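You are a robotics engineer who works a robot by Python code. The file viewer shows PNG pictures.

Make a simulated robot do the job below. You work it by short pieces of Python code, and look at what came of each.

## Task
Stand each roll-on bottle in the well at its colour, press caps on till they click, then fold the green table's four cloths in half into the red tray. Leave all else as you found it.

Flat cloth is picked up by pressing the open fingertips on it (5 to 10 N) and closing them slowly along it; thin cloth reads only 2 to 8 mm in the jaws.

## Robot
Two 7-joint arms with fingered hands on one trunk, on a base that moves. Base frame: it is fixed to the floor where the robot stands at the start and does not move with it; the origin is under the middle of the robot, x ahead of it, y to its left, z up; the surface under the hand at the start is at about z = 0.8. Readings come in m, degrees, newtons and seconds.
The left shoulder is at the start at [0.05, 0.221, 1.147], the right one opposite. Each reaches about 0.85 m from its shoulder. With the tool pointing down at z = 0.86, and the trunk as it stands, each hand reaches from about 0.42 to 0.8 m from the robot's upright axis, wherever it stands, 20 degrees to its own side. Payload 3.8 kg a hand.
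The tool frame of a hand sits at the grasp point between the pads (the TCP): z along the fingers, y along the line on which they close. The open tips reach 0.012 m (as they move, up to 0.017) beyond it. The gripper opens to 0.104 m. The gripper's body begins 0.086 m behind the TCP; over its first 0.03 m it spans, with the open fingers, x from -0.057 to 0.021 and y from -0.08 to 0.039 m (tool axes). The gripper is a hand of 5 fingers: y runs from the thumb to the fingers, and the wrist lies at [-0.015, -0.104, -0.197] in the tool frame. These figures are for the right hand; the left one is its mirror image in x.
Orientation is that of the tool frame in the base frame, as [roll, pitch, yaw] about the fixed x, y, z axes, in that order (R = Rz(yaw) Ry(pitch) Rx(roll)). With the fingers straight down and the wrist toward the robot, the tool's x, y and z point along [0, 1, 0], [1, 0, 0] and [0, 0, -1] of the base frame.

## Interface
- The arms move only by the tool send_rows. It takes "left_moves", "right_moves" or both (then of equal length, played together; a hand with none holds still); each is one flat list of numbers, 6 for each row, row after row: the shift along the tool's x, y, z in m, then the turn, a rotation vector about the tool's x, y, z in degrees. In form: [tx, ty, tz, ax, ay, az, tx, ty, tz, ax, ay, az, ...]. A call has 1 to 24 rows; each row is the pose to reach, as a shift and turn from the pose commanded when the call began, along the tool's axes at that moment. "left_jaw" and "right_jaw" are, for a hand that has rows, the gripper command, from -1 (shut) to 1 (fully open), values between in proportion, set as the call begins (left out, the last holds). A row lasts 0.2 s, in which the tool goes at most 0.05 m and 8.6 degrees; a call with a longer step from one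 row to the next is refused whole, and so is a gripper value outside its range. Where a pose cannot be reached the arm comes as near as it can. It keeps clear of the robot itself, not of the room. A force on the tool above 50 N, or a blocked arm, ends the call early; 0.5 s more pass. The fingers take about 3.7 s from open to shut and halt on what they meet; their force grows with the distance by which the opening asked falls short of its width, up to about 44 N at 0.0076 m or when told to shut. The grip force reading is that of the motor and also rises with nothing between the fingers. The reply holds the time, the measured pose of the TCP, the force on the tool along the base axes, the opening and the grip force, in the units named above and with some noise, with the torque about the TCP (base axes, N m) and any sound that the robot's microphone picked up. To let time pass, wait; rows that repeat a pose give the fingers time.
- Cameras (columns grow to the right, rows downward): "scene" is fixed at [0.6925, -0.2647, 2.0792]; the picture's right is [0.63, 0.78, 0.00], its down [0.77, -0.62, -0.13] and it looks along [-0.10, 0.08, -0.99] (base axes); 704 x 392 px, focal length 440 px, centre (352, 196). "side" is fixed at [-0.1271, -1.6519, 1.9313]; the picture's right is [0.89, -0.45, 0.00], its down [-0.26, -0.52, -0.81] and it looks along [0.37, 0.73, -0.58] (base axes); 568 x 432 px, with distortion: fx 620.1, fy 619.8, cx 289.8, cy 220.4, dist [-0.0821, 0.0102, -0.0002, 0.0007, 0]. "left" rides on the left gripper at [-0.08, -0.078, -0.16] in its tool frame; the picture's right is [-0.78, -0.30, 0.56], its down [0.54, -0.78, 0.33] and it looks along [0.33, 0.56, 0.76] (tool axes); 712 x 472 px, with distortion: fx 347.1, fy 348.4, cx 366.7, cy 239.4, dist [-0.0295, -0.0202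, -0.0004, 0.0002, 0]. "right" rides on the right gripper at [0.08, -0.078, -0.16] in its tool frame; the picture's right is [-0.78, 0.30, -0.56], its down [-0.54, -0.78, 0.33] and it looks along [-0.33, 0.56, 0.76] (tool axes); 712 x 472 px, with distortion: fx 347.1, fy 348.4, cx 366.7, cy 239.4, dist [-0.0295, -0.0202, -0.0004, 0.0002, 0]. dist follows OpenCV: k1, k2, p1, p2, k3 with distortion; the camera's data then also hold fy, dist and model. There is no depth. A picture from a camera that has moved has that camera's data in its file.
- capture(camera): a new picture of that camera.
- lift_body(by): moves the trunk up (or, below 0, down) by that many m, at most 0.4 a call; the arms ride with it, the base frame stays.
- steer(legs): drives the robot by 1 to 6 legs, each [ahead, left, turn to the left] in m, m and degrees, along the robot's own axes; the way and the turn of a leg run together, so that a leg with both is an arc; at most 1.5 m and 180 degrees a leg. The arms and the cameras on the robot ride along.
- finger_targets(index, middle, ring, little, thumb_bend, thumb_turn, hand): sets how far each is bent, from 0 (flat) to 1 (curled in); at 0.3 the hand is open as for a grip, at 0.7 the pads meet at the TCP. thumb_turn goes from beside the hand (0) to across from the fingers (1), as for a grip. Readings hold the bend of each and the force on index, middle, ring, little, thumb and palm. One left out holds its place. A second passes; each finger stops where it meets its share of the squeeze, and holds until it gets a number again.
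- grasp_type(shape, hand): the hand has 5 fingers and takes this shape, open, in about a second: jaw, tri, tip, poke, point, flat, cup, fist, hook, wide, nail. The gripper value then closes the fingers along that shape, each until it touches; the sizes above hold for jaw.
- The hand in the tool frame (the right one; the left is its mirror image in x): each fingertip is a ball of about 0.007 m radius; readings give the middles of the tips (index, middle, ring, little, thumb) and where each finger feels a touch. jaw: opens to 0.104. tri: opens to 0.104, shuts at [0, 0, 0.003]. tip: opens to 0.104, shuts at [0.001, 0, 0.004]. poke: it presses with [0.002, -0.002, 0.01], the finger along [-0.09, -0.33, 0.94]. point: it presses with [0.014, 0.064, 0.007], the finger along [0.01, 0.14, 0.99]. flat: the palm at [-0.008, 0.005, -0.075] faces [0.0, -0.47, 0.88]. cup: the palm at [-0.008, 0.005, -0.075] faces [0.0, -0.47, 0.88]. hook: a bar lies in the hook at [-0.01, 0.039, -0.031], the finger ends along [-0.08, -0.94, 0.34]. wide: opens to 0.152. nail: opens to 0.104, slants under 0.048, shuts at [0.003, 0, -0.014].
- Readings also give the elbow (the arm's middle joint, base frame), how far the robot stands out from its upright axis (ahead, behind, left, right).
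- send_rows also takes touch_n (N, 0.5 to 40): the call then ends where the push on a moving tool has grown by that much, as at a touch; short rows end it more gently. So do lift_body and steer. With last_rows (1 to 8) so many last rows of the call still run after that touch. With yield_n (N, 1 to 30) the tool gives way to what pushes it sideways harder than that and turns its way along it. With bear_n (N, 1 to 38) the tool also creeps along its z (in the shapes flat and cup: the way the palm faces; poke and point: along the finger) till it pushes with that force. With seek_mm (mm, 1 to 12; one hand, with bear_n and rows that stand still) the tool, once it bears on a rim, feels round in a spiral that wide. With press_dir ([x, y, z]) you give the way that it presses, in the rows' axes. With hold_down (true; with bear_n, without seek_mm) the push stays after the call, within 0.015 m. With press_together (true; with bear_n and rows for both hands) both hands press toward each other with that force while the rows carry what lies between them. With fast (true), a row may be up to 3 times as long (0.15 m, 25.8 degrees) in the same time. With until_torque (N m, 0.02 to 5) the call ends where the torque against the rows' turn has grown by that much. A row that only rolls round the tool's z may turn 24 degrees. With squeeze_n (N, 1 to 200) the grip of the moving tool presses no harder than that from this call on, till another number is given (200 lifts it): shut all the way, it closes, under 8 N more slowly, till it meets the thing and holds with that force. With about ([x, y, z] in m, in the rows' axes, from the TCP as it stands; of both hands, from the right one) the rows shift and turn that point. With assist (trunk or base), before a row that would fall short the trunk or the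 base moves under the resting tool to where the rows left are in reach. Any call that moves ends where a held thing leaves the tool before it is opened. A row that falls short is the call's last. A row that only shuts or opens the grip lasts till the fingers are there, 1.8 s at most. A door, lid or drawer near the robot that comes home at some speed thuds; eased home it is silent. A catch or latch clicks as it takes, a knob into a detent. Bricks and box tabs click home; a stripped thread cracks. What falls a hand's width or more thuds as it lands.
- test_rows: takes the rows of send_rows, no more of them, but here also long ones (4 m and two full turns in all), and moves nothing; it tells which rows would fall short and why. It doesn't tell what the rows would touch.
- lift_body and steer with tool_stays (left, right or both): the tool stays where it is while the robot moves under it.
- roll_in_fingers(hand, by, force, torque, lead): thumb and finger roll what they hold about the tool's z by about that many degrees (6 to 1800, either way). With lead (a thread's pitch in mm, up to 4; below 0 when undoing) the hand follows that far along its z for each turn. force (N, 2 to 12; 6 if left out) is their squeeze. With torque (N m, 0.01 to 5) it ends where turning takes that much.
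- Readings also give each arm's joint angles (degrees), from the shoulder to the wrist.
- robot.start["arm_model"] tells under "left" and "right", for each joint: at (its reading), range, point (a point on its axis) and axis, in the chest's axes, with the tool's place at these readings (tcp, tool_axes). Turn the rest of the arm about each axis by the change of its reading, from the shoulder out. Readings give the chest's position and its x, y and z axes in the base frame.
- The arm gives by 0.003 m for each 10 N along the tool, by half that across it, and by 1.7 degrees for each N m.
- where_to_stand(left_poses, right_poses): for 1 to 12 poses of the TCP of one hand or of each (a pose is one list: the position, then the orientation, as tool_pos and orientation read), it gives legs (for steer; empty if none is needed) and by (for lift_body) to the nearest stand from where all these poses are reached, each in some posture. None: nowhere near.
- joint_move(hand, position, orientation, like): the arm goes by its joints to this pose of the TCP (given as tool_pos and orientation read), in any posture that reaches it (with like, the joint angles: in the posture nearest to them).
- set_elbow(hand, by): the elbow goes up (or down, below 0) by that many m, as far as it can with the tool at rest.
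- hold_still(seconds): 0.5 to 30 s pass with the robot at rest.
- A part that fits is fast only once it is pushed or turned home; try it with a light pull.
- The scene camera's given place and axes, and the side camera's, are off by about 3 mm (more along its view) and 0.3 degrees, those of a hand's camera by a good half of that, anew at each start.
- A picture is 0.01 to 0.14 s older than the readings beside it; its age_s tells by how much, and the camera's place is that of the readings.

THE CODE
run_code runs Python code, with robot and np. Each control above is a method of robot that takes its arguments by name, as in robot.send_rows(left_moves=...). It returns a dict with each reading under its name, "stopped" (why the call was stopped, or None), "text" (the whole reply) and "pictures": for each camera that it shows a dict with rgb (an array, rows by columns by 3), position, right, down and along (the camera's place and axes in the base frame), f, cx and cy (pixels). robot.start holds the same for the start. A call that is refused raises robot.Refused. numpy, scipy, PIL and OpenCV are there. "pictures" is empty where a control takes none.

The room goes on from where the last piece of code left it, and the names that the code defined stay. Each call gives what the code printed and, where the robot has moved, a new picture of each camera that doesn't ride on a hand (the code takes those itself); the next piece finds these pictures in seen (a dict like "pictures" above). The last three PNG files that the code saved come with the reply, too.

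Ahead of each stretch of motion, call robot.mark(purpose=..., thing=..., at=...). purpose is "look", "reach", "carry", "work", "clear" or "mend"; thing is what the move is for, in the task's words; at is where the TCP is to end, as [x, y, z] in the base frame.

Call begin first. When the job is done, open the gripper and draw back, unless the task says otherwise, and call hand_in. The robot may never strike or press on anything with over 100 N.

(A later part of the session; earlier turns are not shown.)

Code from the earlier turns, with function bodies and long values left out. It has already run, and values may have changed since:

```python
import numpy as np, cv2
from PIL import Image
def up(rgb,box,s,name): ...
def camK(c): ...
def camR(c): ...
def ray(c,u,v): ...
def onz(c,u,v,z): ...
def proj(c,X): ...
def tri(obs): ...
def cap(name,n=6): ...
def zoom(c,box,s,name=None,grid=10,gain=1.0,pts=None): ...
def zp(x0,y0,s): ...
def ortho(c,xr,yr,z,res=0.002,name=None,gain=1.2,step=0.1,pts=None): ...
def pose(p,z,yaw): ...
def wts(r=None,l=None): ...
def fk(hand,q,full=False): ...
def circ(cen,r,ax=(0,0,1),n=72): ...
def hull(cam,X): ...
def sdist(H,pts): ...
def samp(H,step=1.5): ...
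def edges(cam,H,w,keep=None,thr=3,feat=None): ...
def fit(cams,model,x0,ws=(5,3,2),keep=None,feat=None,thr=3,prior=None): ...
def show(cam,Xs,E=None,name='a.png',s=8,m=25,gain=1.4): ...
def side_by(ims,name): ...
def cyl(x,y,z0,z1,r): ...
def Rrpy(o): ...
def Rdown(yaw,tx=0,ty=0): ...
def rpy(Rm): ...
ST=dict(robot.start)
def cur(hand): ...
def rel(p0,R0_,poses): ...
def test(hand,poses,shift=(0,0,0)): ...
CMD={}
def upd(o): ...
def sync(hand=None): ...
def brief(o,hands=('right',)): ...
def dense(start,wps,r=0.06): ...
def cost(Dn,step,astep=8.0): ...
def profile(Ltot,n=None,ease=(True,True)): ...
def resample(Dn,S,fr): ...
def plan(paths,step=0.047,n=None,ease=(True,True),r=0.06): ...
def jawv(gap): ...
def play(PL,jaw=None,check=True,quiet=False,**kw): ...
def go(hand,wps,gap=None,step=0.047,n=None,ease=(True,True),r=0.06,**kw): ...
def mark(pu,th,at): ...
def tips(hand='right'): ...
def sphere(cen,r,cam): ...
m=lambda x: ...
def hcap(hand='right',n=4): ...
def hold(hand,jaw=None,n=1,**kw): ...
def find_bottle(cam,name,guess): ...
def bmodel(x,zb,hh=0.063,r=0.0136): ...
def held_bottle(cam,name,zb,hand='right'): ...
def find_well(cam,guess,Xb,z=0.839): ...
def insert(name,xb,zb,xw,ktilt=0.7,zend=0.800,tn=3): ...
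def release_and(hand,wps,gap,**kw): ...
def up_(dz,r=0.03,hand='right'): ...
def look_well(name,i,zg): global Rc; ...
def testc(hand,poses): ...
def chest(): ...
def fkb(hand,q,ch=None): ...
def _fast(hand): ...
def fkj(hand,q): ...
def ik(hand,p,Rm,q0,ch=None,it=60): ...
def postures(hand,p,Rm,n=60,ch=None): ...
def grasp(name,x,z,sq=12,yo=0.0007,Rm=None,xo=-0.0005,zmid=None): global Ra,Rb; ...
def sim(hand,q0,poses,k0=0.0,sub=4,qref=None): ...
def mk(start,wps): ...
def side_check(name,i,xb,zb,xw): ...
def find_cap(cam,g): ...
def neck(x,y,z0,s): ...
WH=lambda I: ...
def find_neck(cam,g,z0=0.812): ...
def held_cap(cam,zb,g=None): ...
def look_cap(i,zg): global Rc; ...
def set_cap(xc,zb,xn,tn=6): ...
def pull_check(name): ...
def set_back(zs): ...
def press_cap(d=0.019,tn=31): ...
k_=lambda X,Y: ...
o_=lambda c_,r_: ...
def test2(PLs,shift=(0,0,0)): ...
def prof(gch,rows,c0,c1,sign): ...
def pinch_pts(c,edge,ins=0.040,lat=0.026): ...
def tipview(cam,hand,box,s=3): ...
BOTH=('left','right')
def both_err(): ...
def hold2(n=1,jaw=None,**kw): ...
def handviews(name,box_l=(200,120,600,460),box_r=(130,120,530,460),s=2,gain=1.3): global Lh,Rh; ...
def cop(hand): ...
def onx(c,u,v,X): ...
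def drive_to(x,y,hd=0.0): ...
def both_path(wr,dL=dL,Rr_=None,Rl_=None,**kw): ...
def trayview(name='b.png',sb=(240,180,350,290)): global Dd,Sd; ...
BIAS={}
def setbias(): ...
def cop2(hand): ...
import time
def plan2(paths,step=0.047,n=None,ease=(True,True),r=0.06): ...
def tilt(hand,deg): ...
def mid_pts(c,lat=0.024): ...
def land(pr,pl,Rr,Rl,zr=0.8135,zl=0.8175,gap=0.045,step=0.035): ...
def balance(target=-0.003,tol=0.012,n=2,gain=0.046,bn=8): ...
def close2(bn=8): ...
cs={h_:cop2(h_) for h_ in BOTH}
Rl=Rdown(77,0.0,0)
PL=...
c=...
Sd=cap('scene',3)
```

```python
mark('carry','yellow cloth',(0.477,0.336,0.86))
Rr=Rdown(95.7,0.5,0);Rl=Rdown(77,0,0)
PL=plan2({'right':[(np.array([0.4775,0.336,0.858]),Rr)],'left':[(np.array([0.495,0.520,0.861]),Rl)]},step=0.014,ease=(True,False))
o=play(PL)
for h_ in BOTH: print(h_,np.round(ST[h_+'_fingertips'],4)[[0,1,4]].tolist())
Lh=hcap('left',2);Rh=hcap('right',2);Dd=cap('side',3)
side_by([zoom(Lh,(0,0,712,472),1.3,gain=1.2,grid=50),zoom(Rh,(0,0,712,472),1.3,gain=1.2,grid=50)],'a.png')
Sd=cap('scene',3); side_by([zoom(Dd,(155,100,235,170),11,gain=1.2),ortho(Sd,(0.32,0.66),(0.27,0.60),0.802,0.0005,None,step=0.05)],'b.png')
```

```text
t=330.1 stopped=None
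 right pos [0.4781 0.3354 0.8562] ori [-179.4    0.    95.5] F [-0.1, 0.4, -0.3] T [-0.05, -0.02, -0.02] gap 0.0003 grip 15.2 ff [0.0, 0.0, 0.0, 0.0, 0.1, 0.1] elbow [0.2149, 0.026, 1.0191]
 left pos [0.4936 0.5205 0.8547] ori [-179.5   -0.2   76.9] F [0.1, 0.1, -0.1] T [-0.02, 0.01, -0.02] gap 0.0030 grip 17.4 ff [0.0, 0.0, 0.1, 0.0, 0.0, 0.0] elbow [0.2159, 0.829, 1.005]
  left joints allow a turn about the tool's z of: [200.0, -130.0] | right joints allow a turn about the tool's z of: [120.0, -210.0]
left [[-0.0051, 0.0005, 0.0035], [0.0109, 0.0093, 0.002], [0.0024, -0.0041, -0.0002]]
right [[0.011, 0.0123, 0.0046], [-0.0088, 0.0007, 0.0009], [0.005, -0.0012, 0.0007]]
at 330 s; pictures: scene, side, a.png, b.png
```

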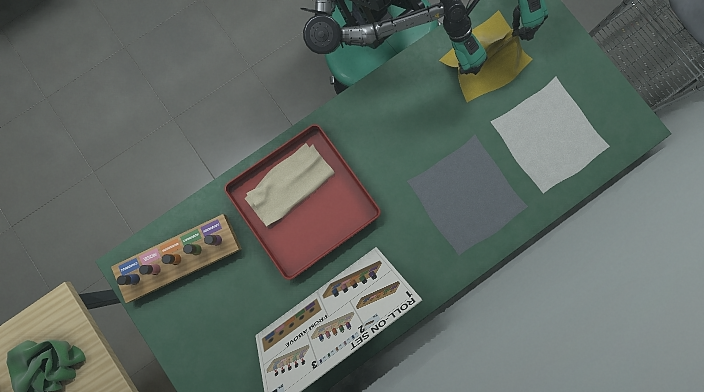

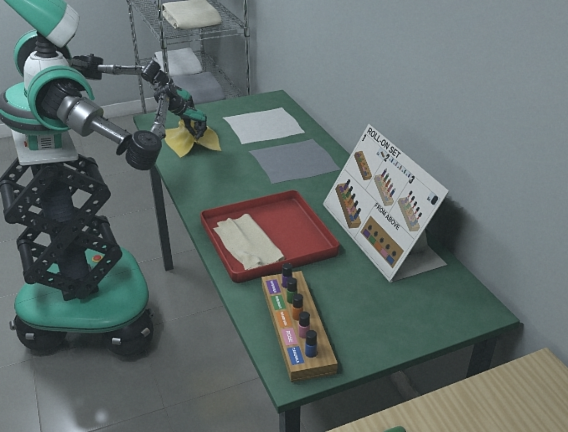

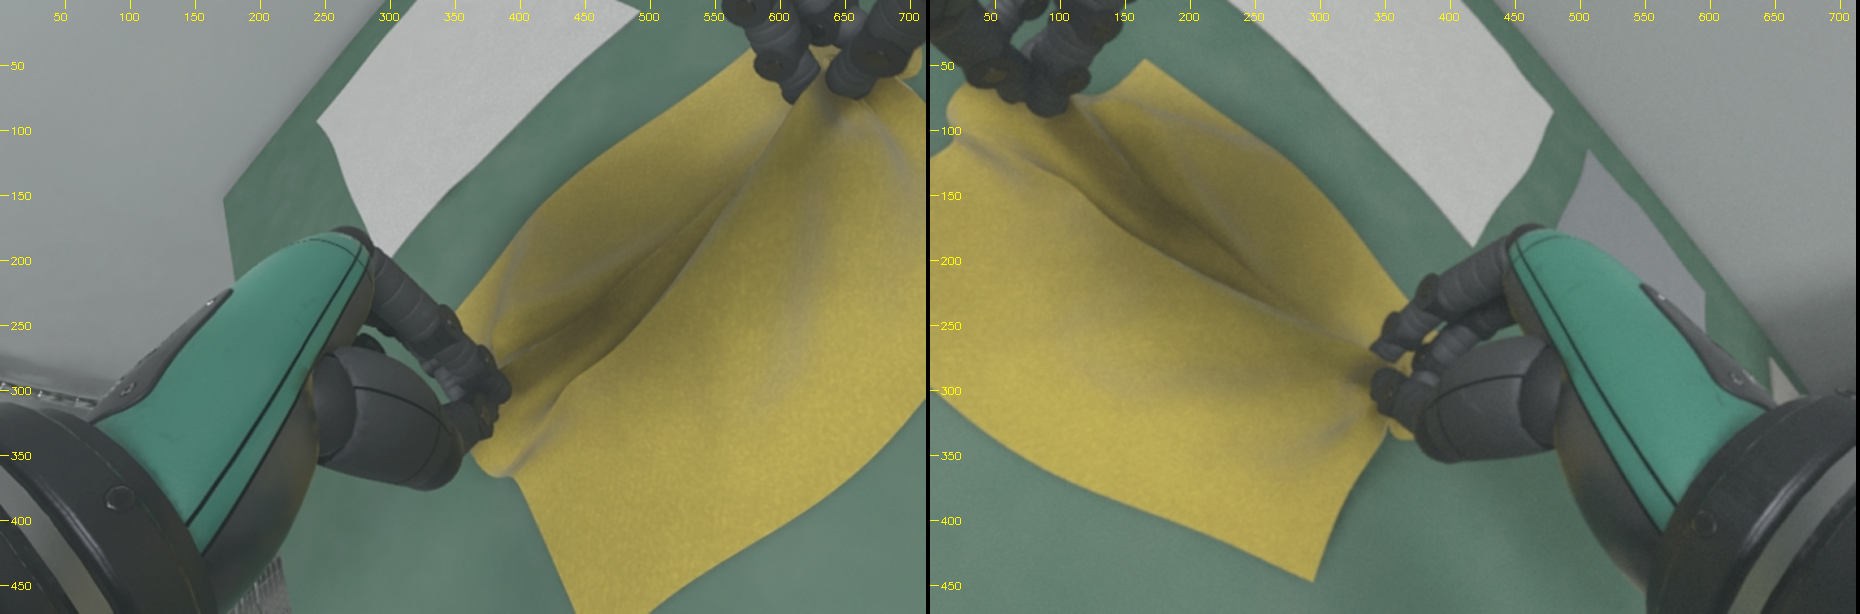

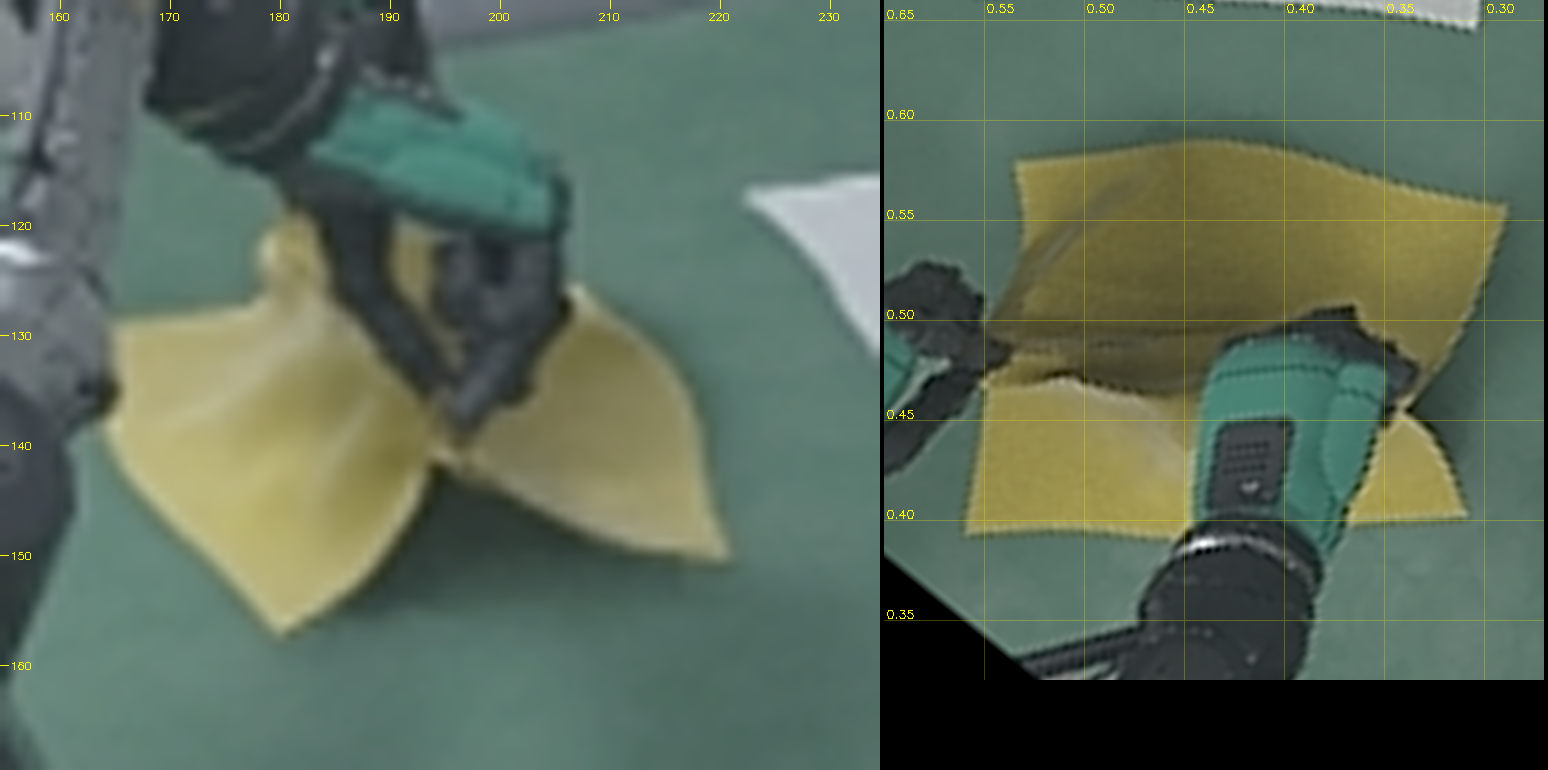

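```python
Rr=Rdown(96,0.5,0);Rl=Rdown(79,0,0)
mark('carry','yellow cloth',(0.60,0.331,0.985))
PL=plan2({'right':[(np.array([0.485,0.333,0.965]),Rr,0.04),(np.array([0.60,0.331,0.985]),Rr)],'left':[(np.array([0.497,0.524,0.968]),Rl,0.04),(np.array([0.608,0.526,0.988]),Rl)]},step=0.028,ease=(False,True))
o=play(PL)
time.sleep(0.5)
Lh=hcap('left',1);Rh=hcap('right',1);Dd=cap('side',2)
side_by([zoom(Lh,(0,0,712,472),1.3,gain=1.2,grid=50),zoom(Rh,(0,0,712,472),1.3,gain=1.2,grid=50)],'a.png')
Sd=cap('scene',2); side_by([zoom(Dd,(185,60,275,150),10,gain=1.2),zoom(Sd,(460,0,600,130),7,gain=1.2)],'b.png')
```

```text
t=332.7 stopped=None
 right pos [0.6007 0.3311 0.9828] ori [-179.4    0.    95.9] F [-0.1, 0.6, -0.2] T [-0.07, -0.02, -0.04] gap 0.0003 grip 14.7 ff [0.0, 0.1, 0.0, 0.0, 0.0, 0.0] elbow [0.281, 0.0842, 1.075]
 left pos [0.6084 0.5259 0.9807] ori [-179.3   -0.1   78.9] F [0.3, 0.1, 0.0] T [-0.02, 0.03, -0.03] gap 0.0030 grip 17.8 ff [0.0, 0.0, 0.0, 0.0, 0.0, 0.1] elbow [0.2852, 0.7699, 1.065]
  left joints allow a turn about the tool's z of: [90.0, -100.0] | right joints allow a turn about the tool's z of: [100.0, -100.0]
at 333 s; pictures: scene, side, a.png, b.png
```

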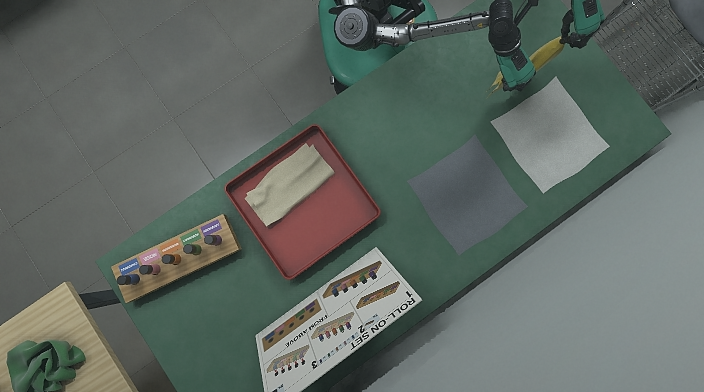

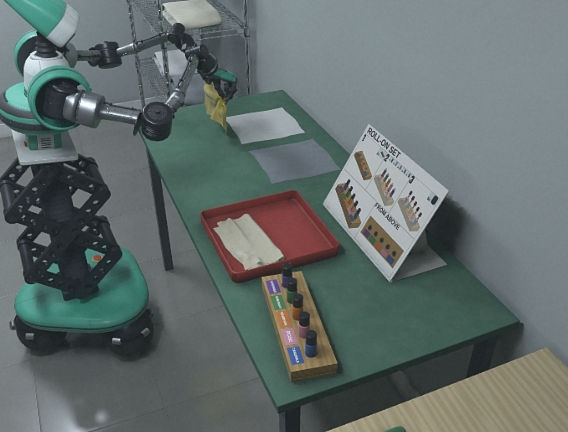

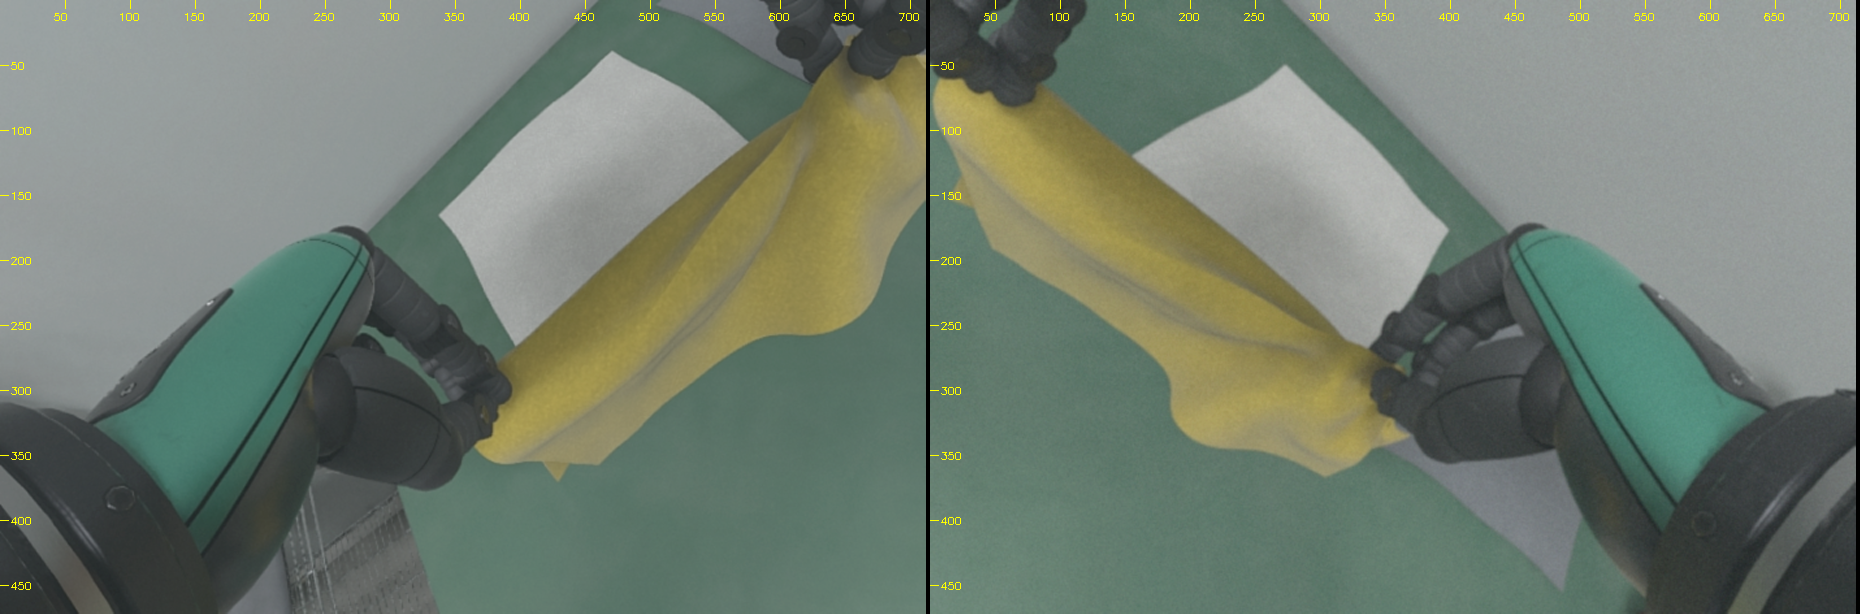

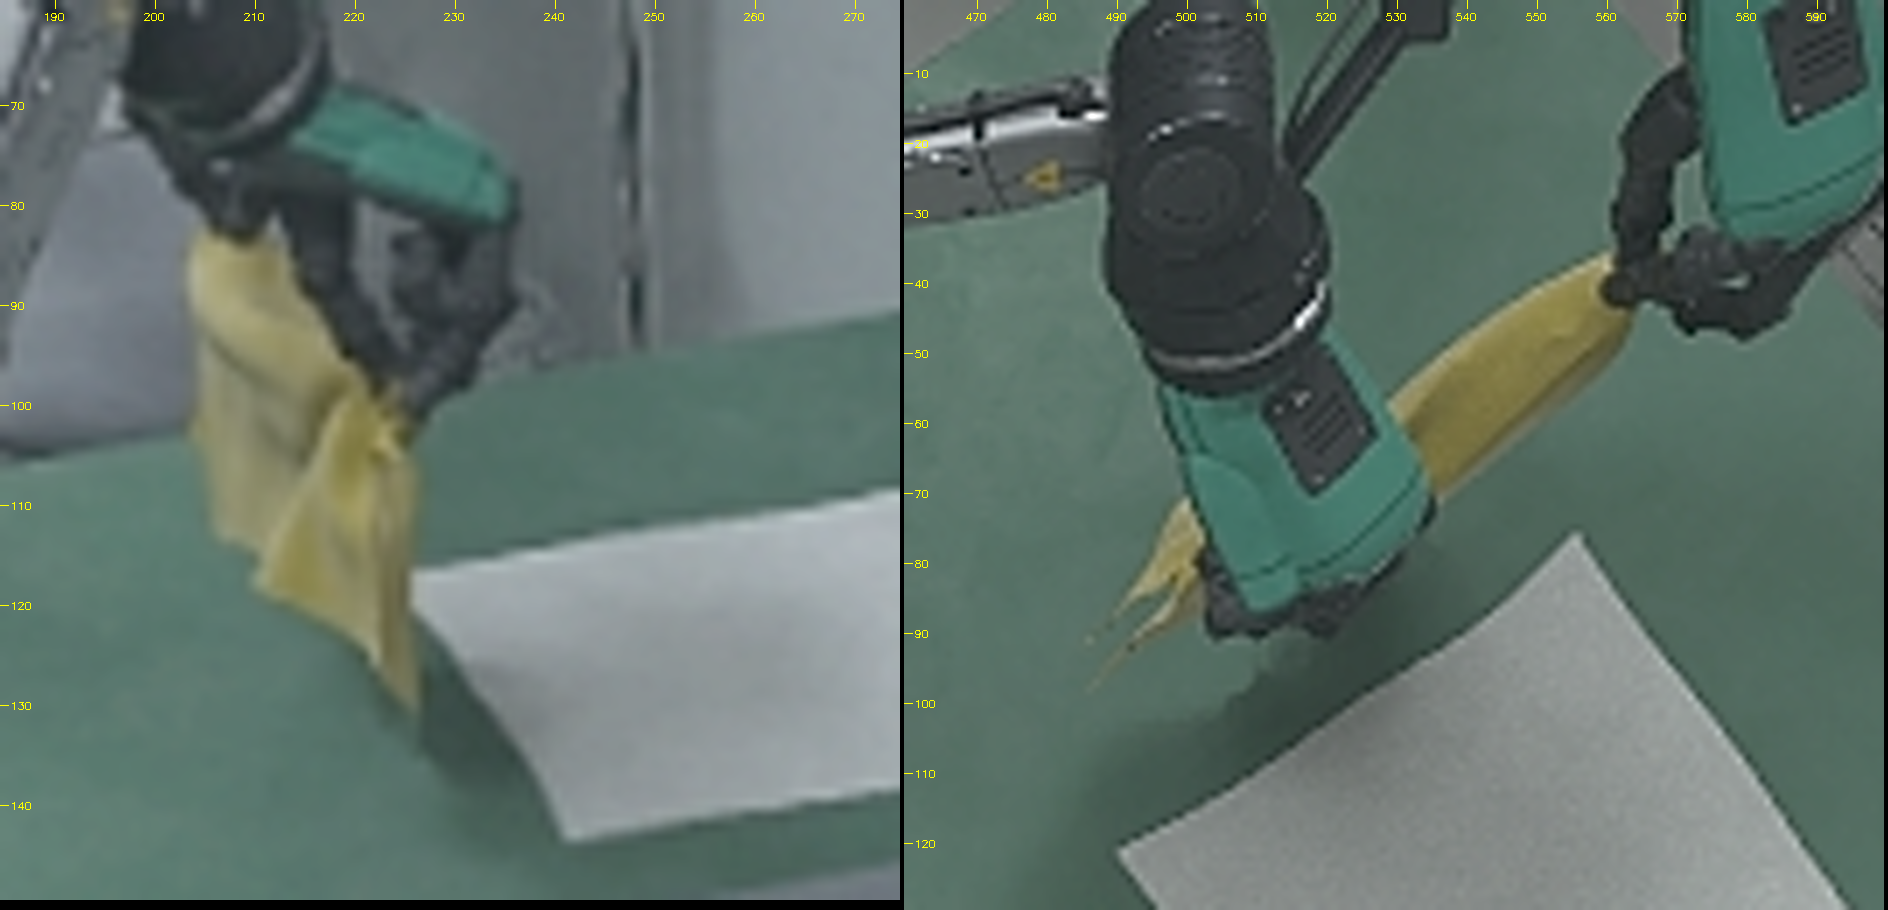

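```python
print('NL',tri([(Lh,461,357),(Rh,47,190),(Dd,206,113)]))
print('FL',tri([(Lh,429,369),(Rh,15,157)]))
print('NR',tri([(Rh,304,366),(Sd,486,91)]), tri([(Rh,304,366),(Dd,221.5,125)]))
print('FR',tri([(Sd,486,98),(Dd,226.5,132)]))
print('flute',tri([(Rh,195,328),(Dd,210,117.5)]))
side_by([zoom(Lh,(350,280,520,400),5,gain=1.2,grid=20),zoom(Rh,(0,110,130,230),5,gain=1.2,grid=20)],'a.png')
```

```text
NL (array([0.5922, 0.5337, 0.8411]), [3.7, 4.0, 1.1])
FL (array([0.606 , 0.5768, 0.814 ]), [1.6, 1.6])
NR (array([0.5769, 0.3109, 0.8966]), [0.1, 0.1]) (array([0.5765, 0.3099, 0.8929]), [1.3, 1.3])
FR (array([0.5915, 0.3135, 0.859 ]), [2.9, 2.9])
flute (array([0.5599, 0.3882, 0.8928]), [0.6, 0.6])
at 333 s; pictures: a.png
```

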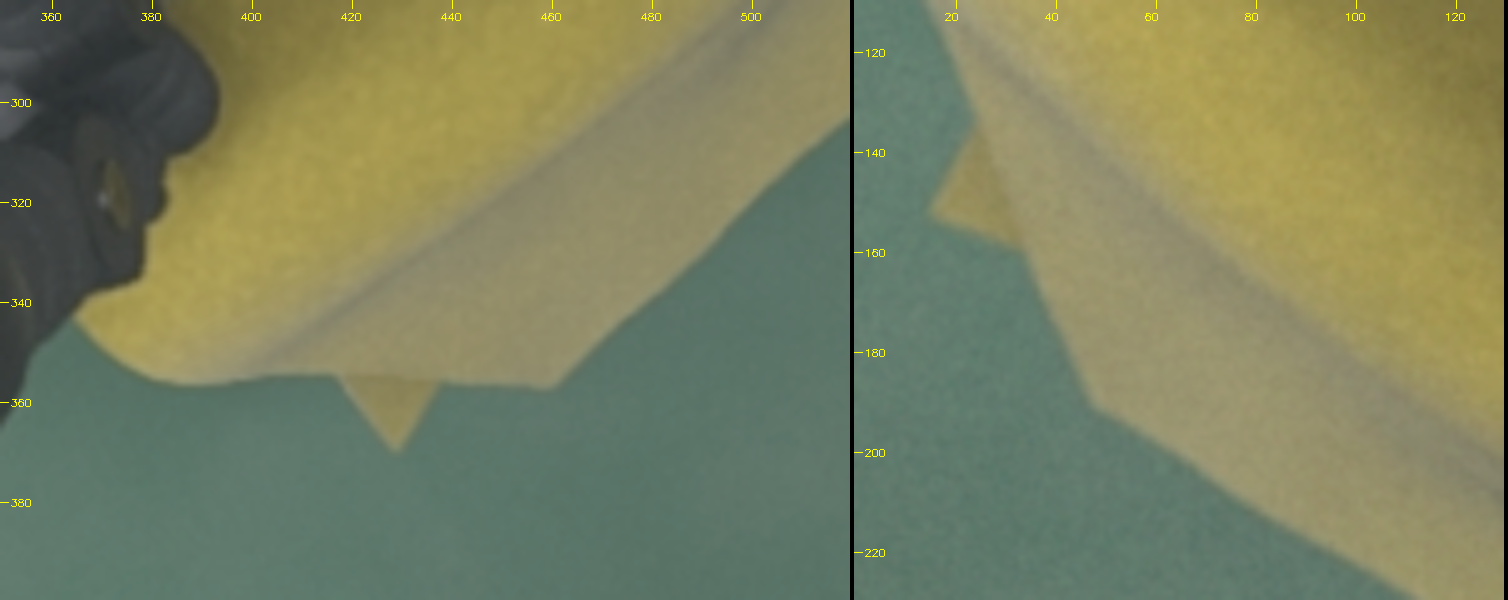

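```python
def drive_by(dx,dy):
    rx,ry,rh=ST['robot x, y, heading']; return drive_to(rx+dx,ry+dy)
mark('carry','yellow cloth',(0.483,-0.389,0.983))
p=cur('right')[0]
drive_by(0.483-p[0],-0.387-p[1])
time.sleep(0.8)
Lh=hcap('left',1);Rh=hcap('right',1)
side_by([zoom(Lh,(0,0,712,472),1.3,gain=1.2,grid=50),zoom(Rh,(0,0,712,472),1.3,gain=1.2,grid=50)],'a.png'); trayview('b.png',sb=(200,150,340,280))
```

```text
t=338.1 stopped=None
 left pos [ 0.4926 -0.2044  0.9805] ori [-179.3    0.    79. ] F [0.3, 0.4, 0.1] T [-0.06, 0.05, -0.04] gap 0.0030 grip 17.7 ff [0.0, 0.0, 0.1, 0.1, 0.1, 0.0] elbow [0.1689, 0.038, 1.0641]
 right pos [ 0.4854 -0.3997  0.9824] ori [-179.4    0.1   95.9] F [-0.1, 0.6, -0.1] T [-0.06, -0.02, -0.03] gap 0.0003 grip 15.3 ff [0.0, 0.0, 0.1, 0.0, 0.0, 0.0] elbow [0.166, -0.648, 1.0741]
[-0.141, -0.2944, 0.1]
at 338 s; pictures: scene, side, a.png, b.png
```

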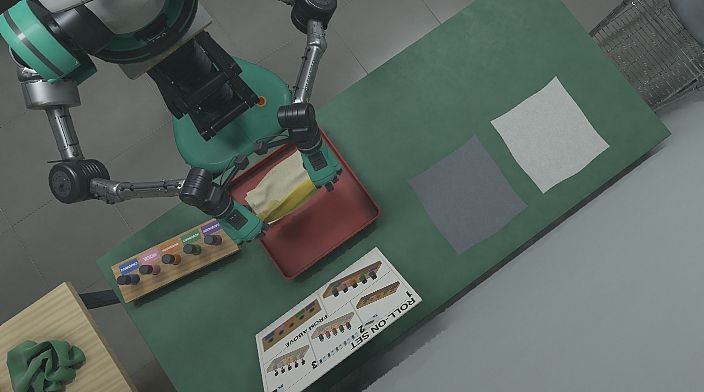

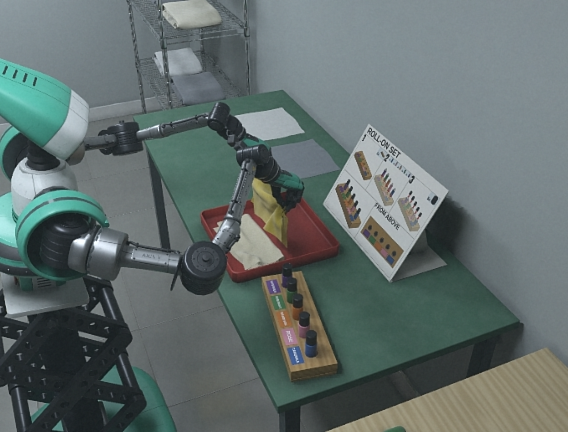

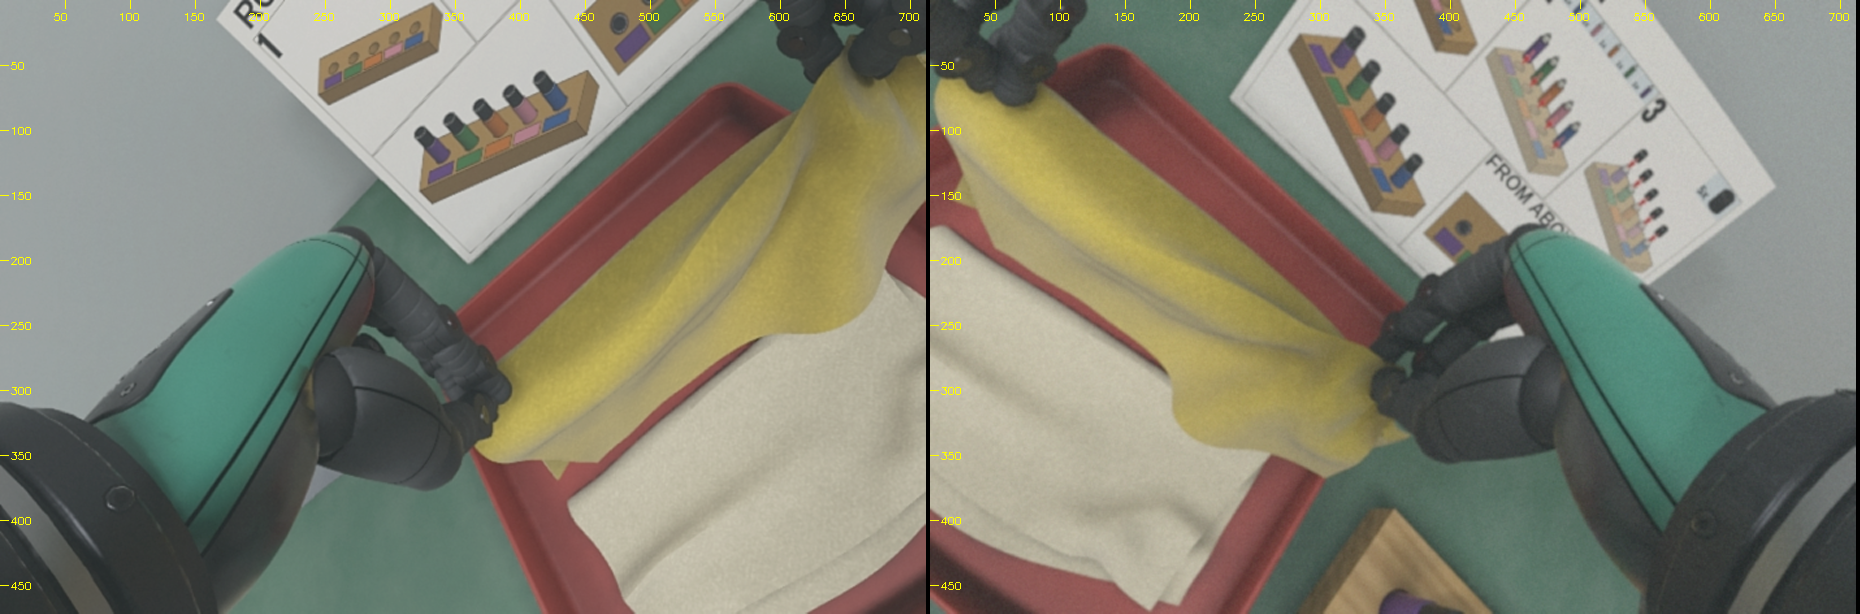

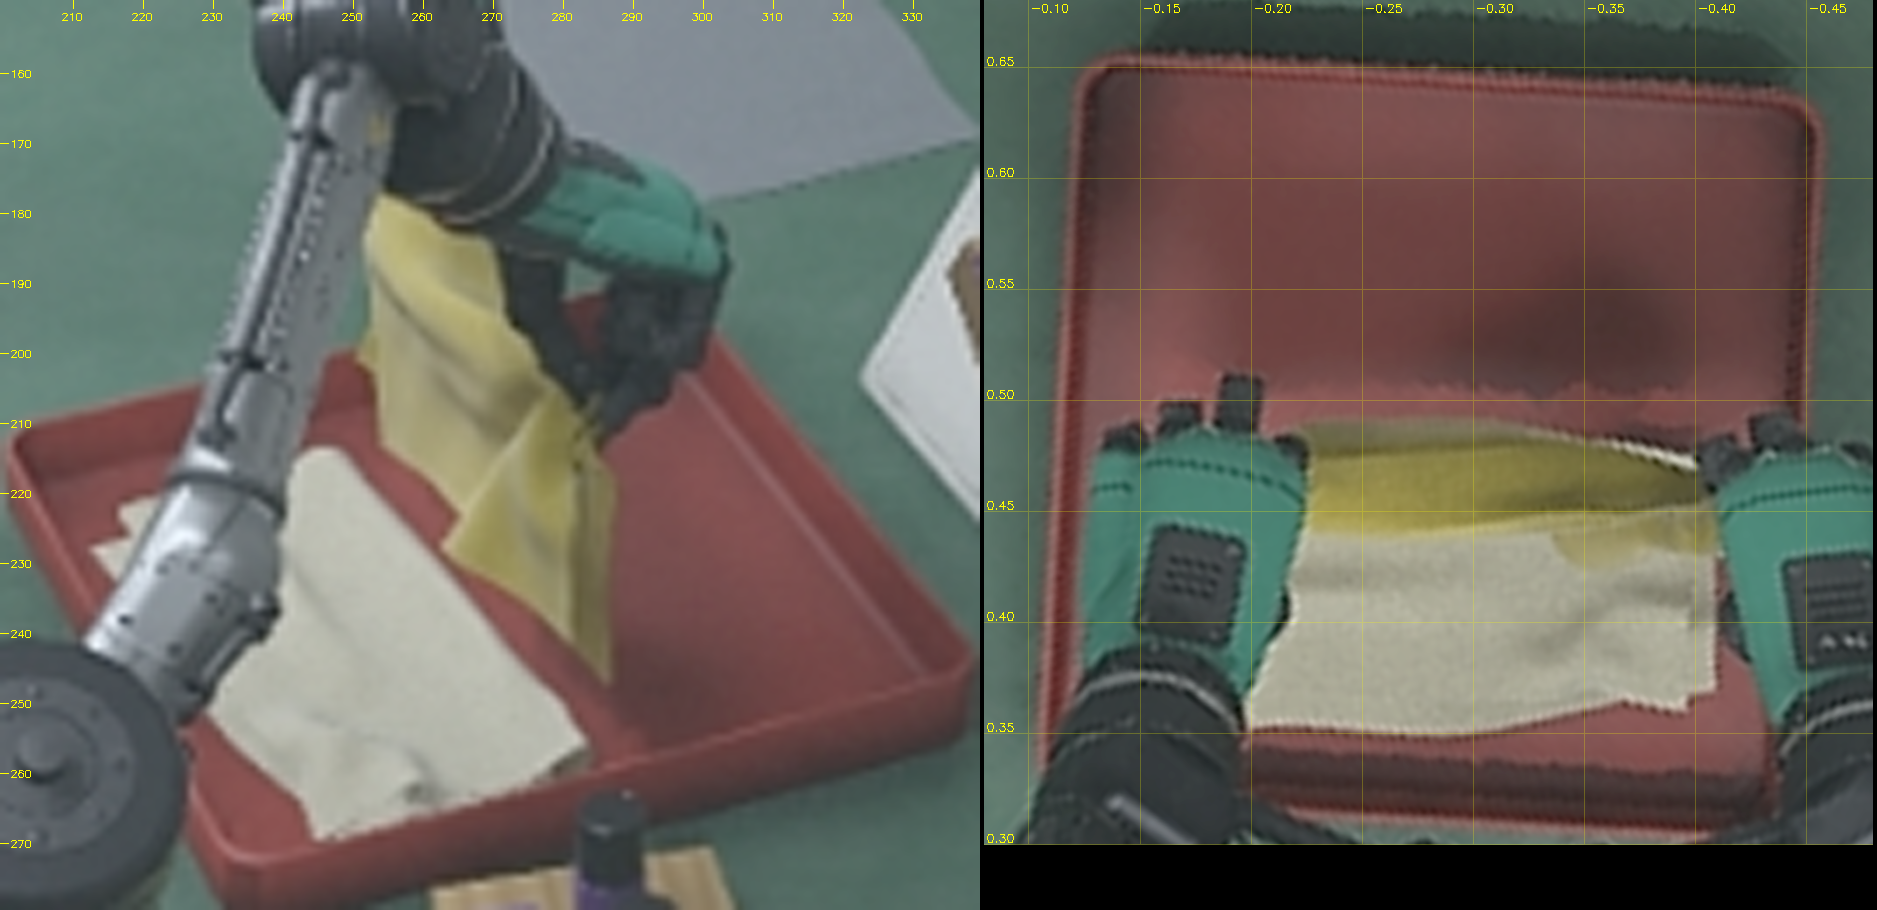

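```python
sync()
Rr=Rdown(96,0.5,0);Rl=Rdown(79,0,0)
dL=np.array([0.008,0.200,0.004])
mark('work','yellow cloth',(0.592,-0.391,0.828))
wr=[((0.483,-0.389,0.942),0.012),((0.503,-0.389,0.920),0.012),((0.592,-0.391,0.828),0)]
PL=plan2({'right':[(np.array(p),Rr,r) for p,r in wr],'left':[(np.array(p)+dL,Rl,r) for p,r in wr]},step=0.016)
o=play(PL)
Lh=hcap('left',2);Rh=hcap('right',2)
side_by([zoom(Lh,(0,0,712,472),1.3,gain=1.2,grid=50),zoom(Rh,(0,0,712,472),1.3,gain=1.2,grid=50)],'a.png'); trayview('b.png',sb=(200,170,340,280))
```

```text
t=341.6 stopped=None
 right pos [ 0.5915 -0.392   0.8285] ori [-179.5    0.1   96. ] F [-0.3, 0.5, -0.1] T [-0.06, -0.05, -0.03] gap 0.0003 grip 14.8 ff [0.0, 0.0, 0.0, 0.0, 0.1, 0.1] elbow [0.187, -0.5442, 1.0501]
 left pos [ 0.5996 -0.193   0.8326] ori [-179.8   -0.2   78.8] F [0.5, -0.2, -0.1] T [0.02, 0.08, 0.0] gap 0.0030 grip 18.2 ff [0.0, 0.1, 0.1, 0.1, 0.1, 0.0] elbow [0.189, -0.0541, 1.0511]
  left joints allow a turn about the tool's z of: [20.0, -40.0] | right joints allow a turn about the tool's z of: [40.0, -30.0]
at 342 s; pictures: scene, side, a.png, b.png
```

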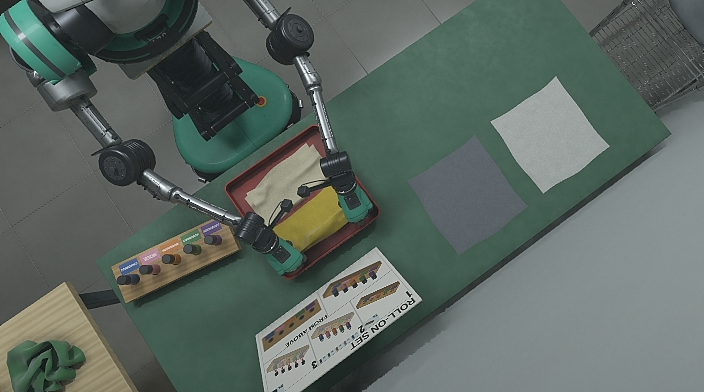

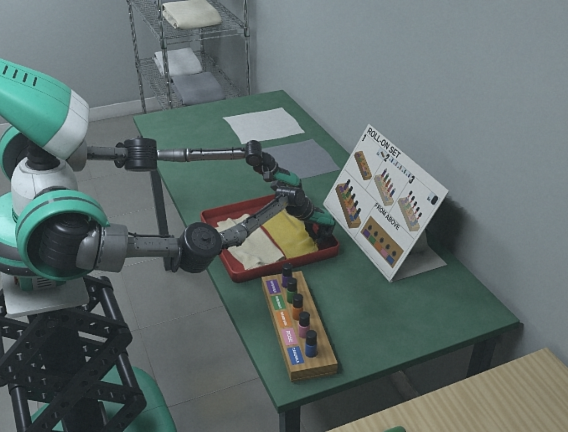

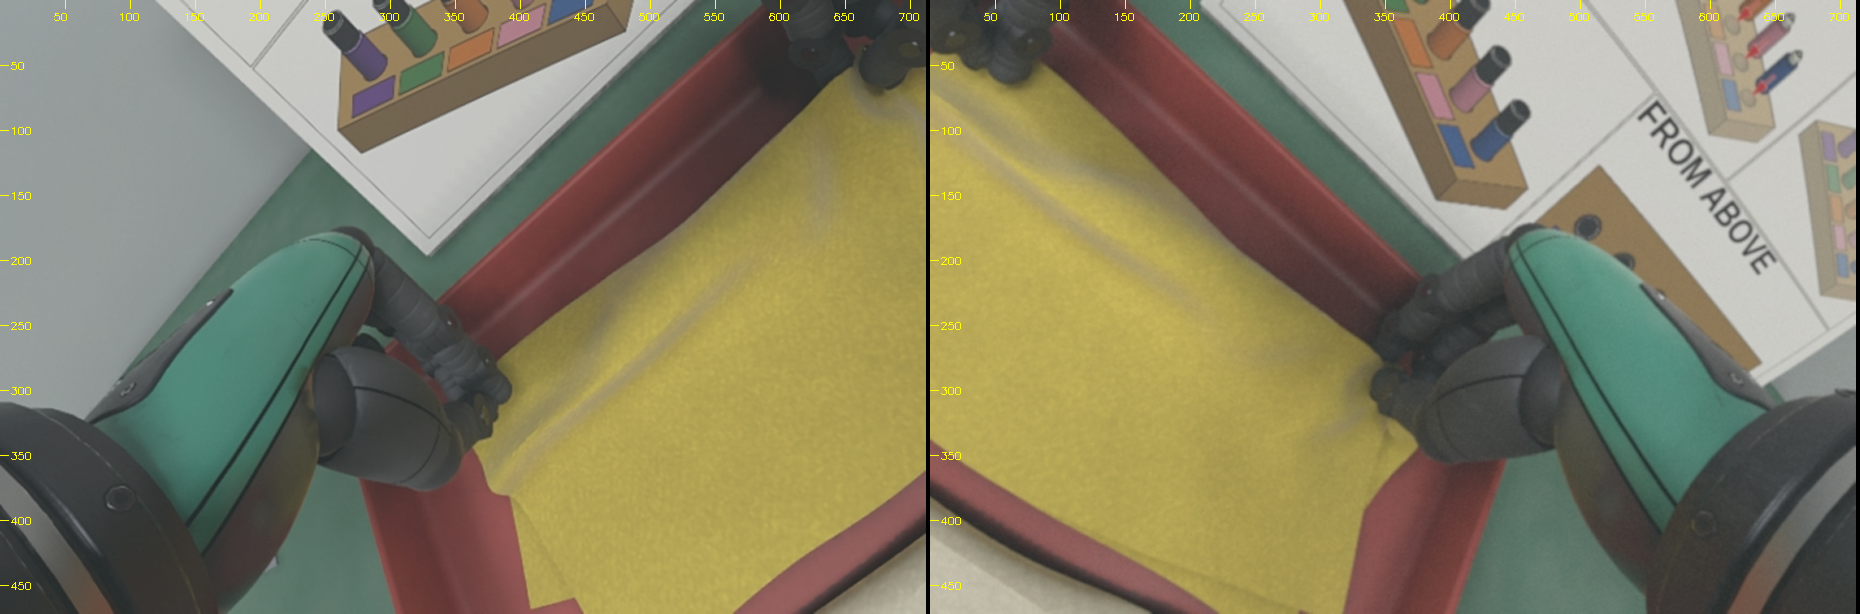

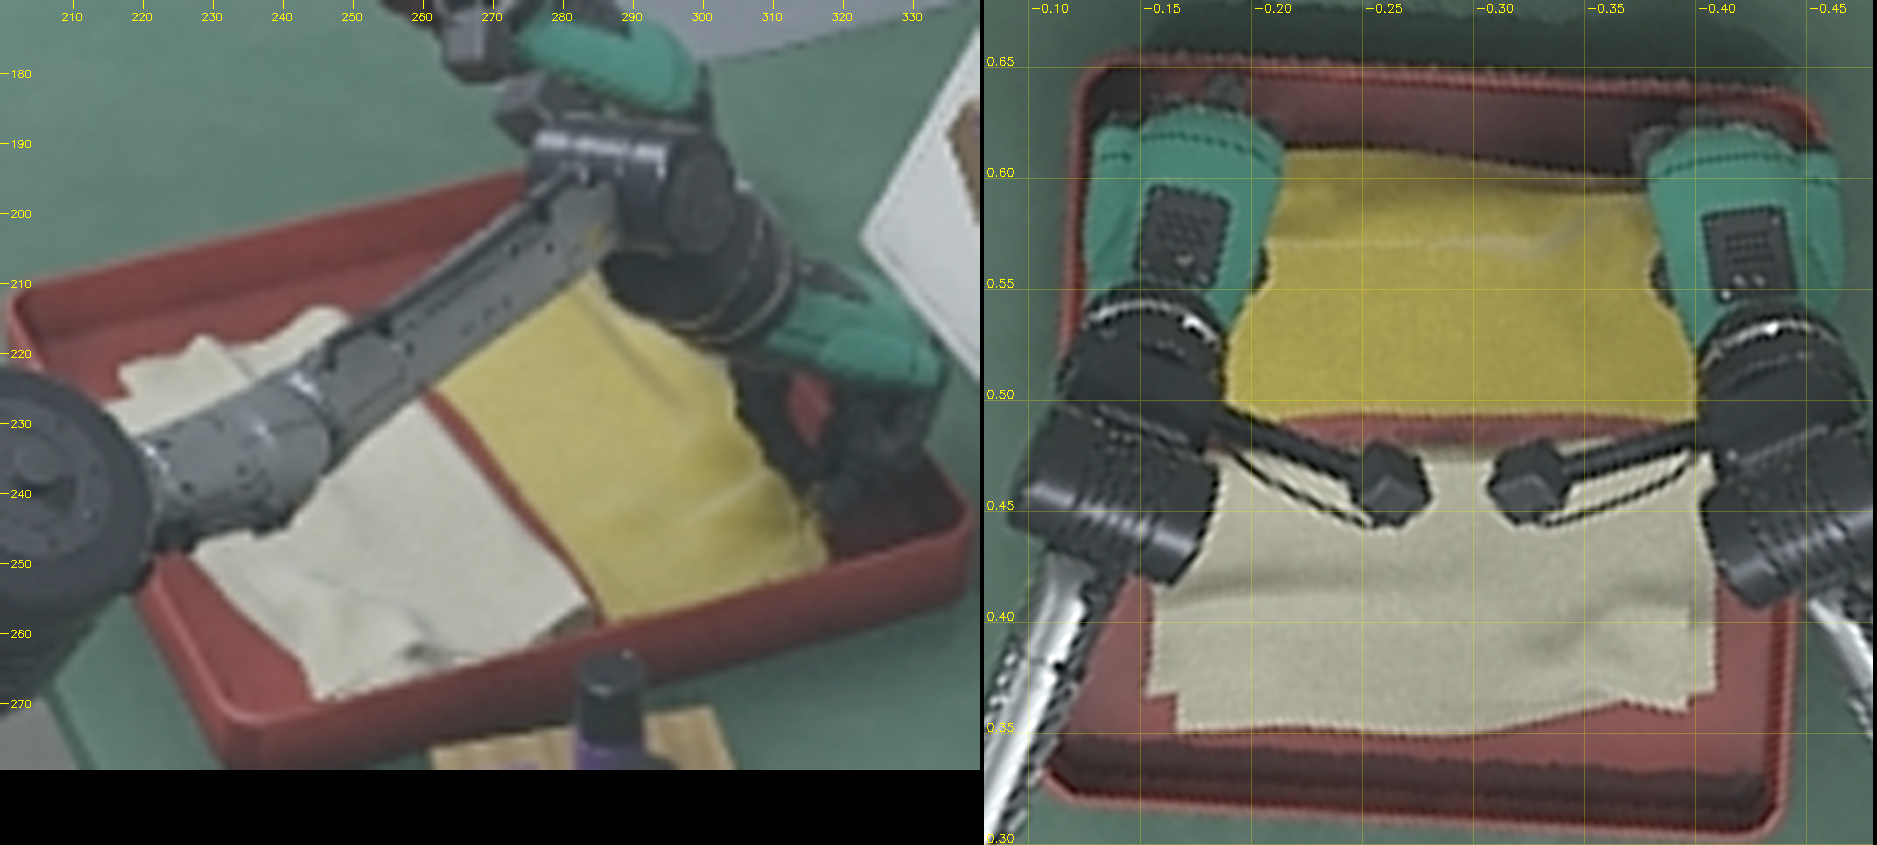

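```python
mark('clear','yellow cloth',(0.526,-0.392,0.905))
o=hold2(1,jaw=jawv(0.02))
Rr=Rdown(93,0.6,0);Rl=Rdown(78.5,-0.3,0)
PL=plan2({'right':[(np.array([0.588,-0.392,0.89]),CMD['right'][1],0.03),(np.array([0.526,-0.392,0.905]),Rr)],
          'left':[(np.array([0.596,-0.193,0.894]),CMD['left'][1],0.03),(np.array([0.5416,-0.1906,0.909]),Rl)]},step=0.03)
o=play(PL,jaw={h_:jawv(0.075) for h_ in BOTH})
Lh=hcap('left',2);Rh=hcap('right',2)
a=ortho(Lh,(0.46,0.66),(-0.45,-0.11),0.811,0.0003,None,step=0.02,gain=1.1);b=ortho(Rh,(0.46,0.66),(-0.45,-0.11),0.807,0.0003,None,step=0.02,gain=1.1)
Image.fromarray(np.vstack([a,b])).save('a.png'); trayview('b.png',sb=(200,170,340,280))
```

```text
t=342.8 stopped=None
 left pos [ 0.5995 -0.1928  0.8325] ori [-179.8   -0.2   78.8] F [0.6, 0.0, -0.1] T [0.0, 0.08, -0.02] gap 0.0210 grip 0.2 ff [0.0, 0.0, 0.1, 0.0, 0.1, 0.0] elbow [0.188, -0.054, 1.0499]
 right pos [ 0.5917 -0.392   0.828 ] ori [-179.5    0.1   95.9] F [-0.2, 0.5, -0.1] T [-0.07, -0.03, -0.04] gap 0.0200 grip 0.1 ff [0.0, 0.0, 0.1, 0.0, 0.1, 0.0] elbow [0.1869, -0.5431, 1.0501]
  left joints allow a turn about the tool's z of: [20.0, -40.0] | right joints allow a turn about the tool's z of: [40.0, -30.0]
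t=344.5 stopped=None
 right pos [ 0.5252 -0.3928  0.9053] ori [-179.2    0.    93.2] F [0.1, 0.5, 0.3] T [-0.07, 0.04, -0.03] gap 0.0765 grip 0.0 ff [0.1, 0.0, 0.0, 0.0, 0.0, 0.1] elbow [0.1708, -0.6181, 1.051]
 left pos [ 0.5419 -0.192   0.9092] ori [179.6  -0.1  78.6] F [0.5, 0.3, -0.1] T [-0.06, 0.06, -0.04] gap 0.0737 grip 0.1 ff [0.0, 0.0, 0.1, 0.1, 0.0, 0.1] elbow [0.1699, 0.0208, 1.046]
  left joints allow a turn about the tool's z of: [60.0, -80.0] | right joints allow a turn about the tool's z of: [80.0, -80.0]
at 344 s; pictures: scene, side, a.png, b.png
```

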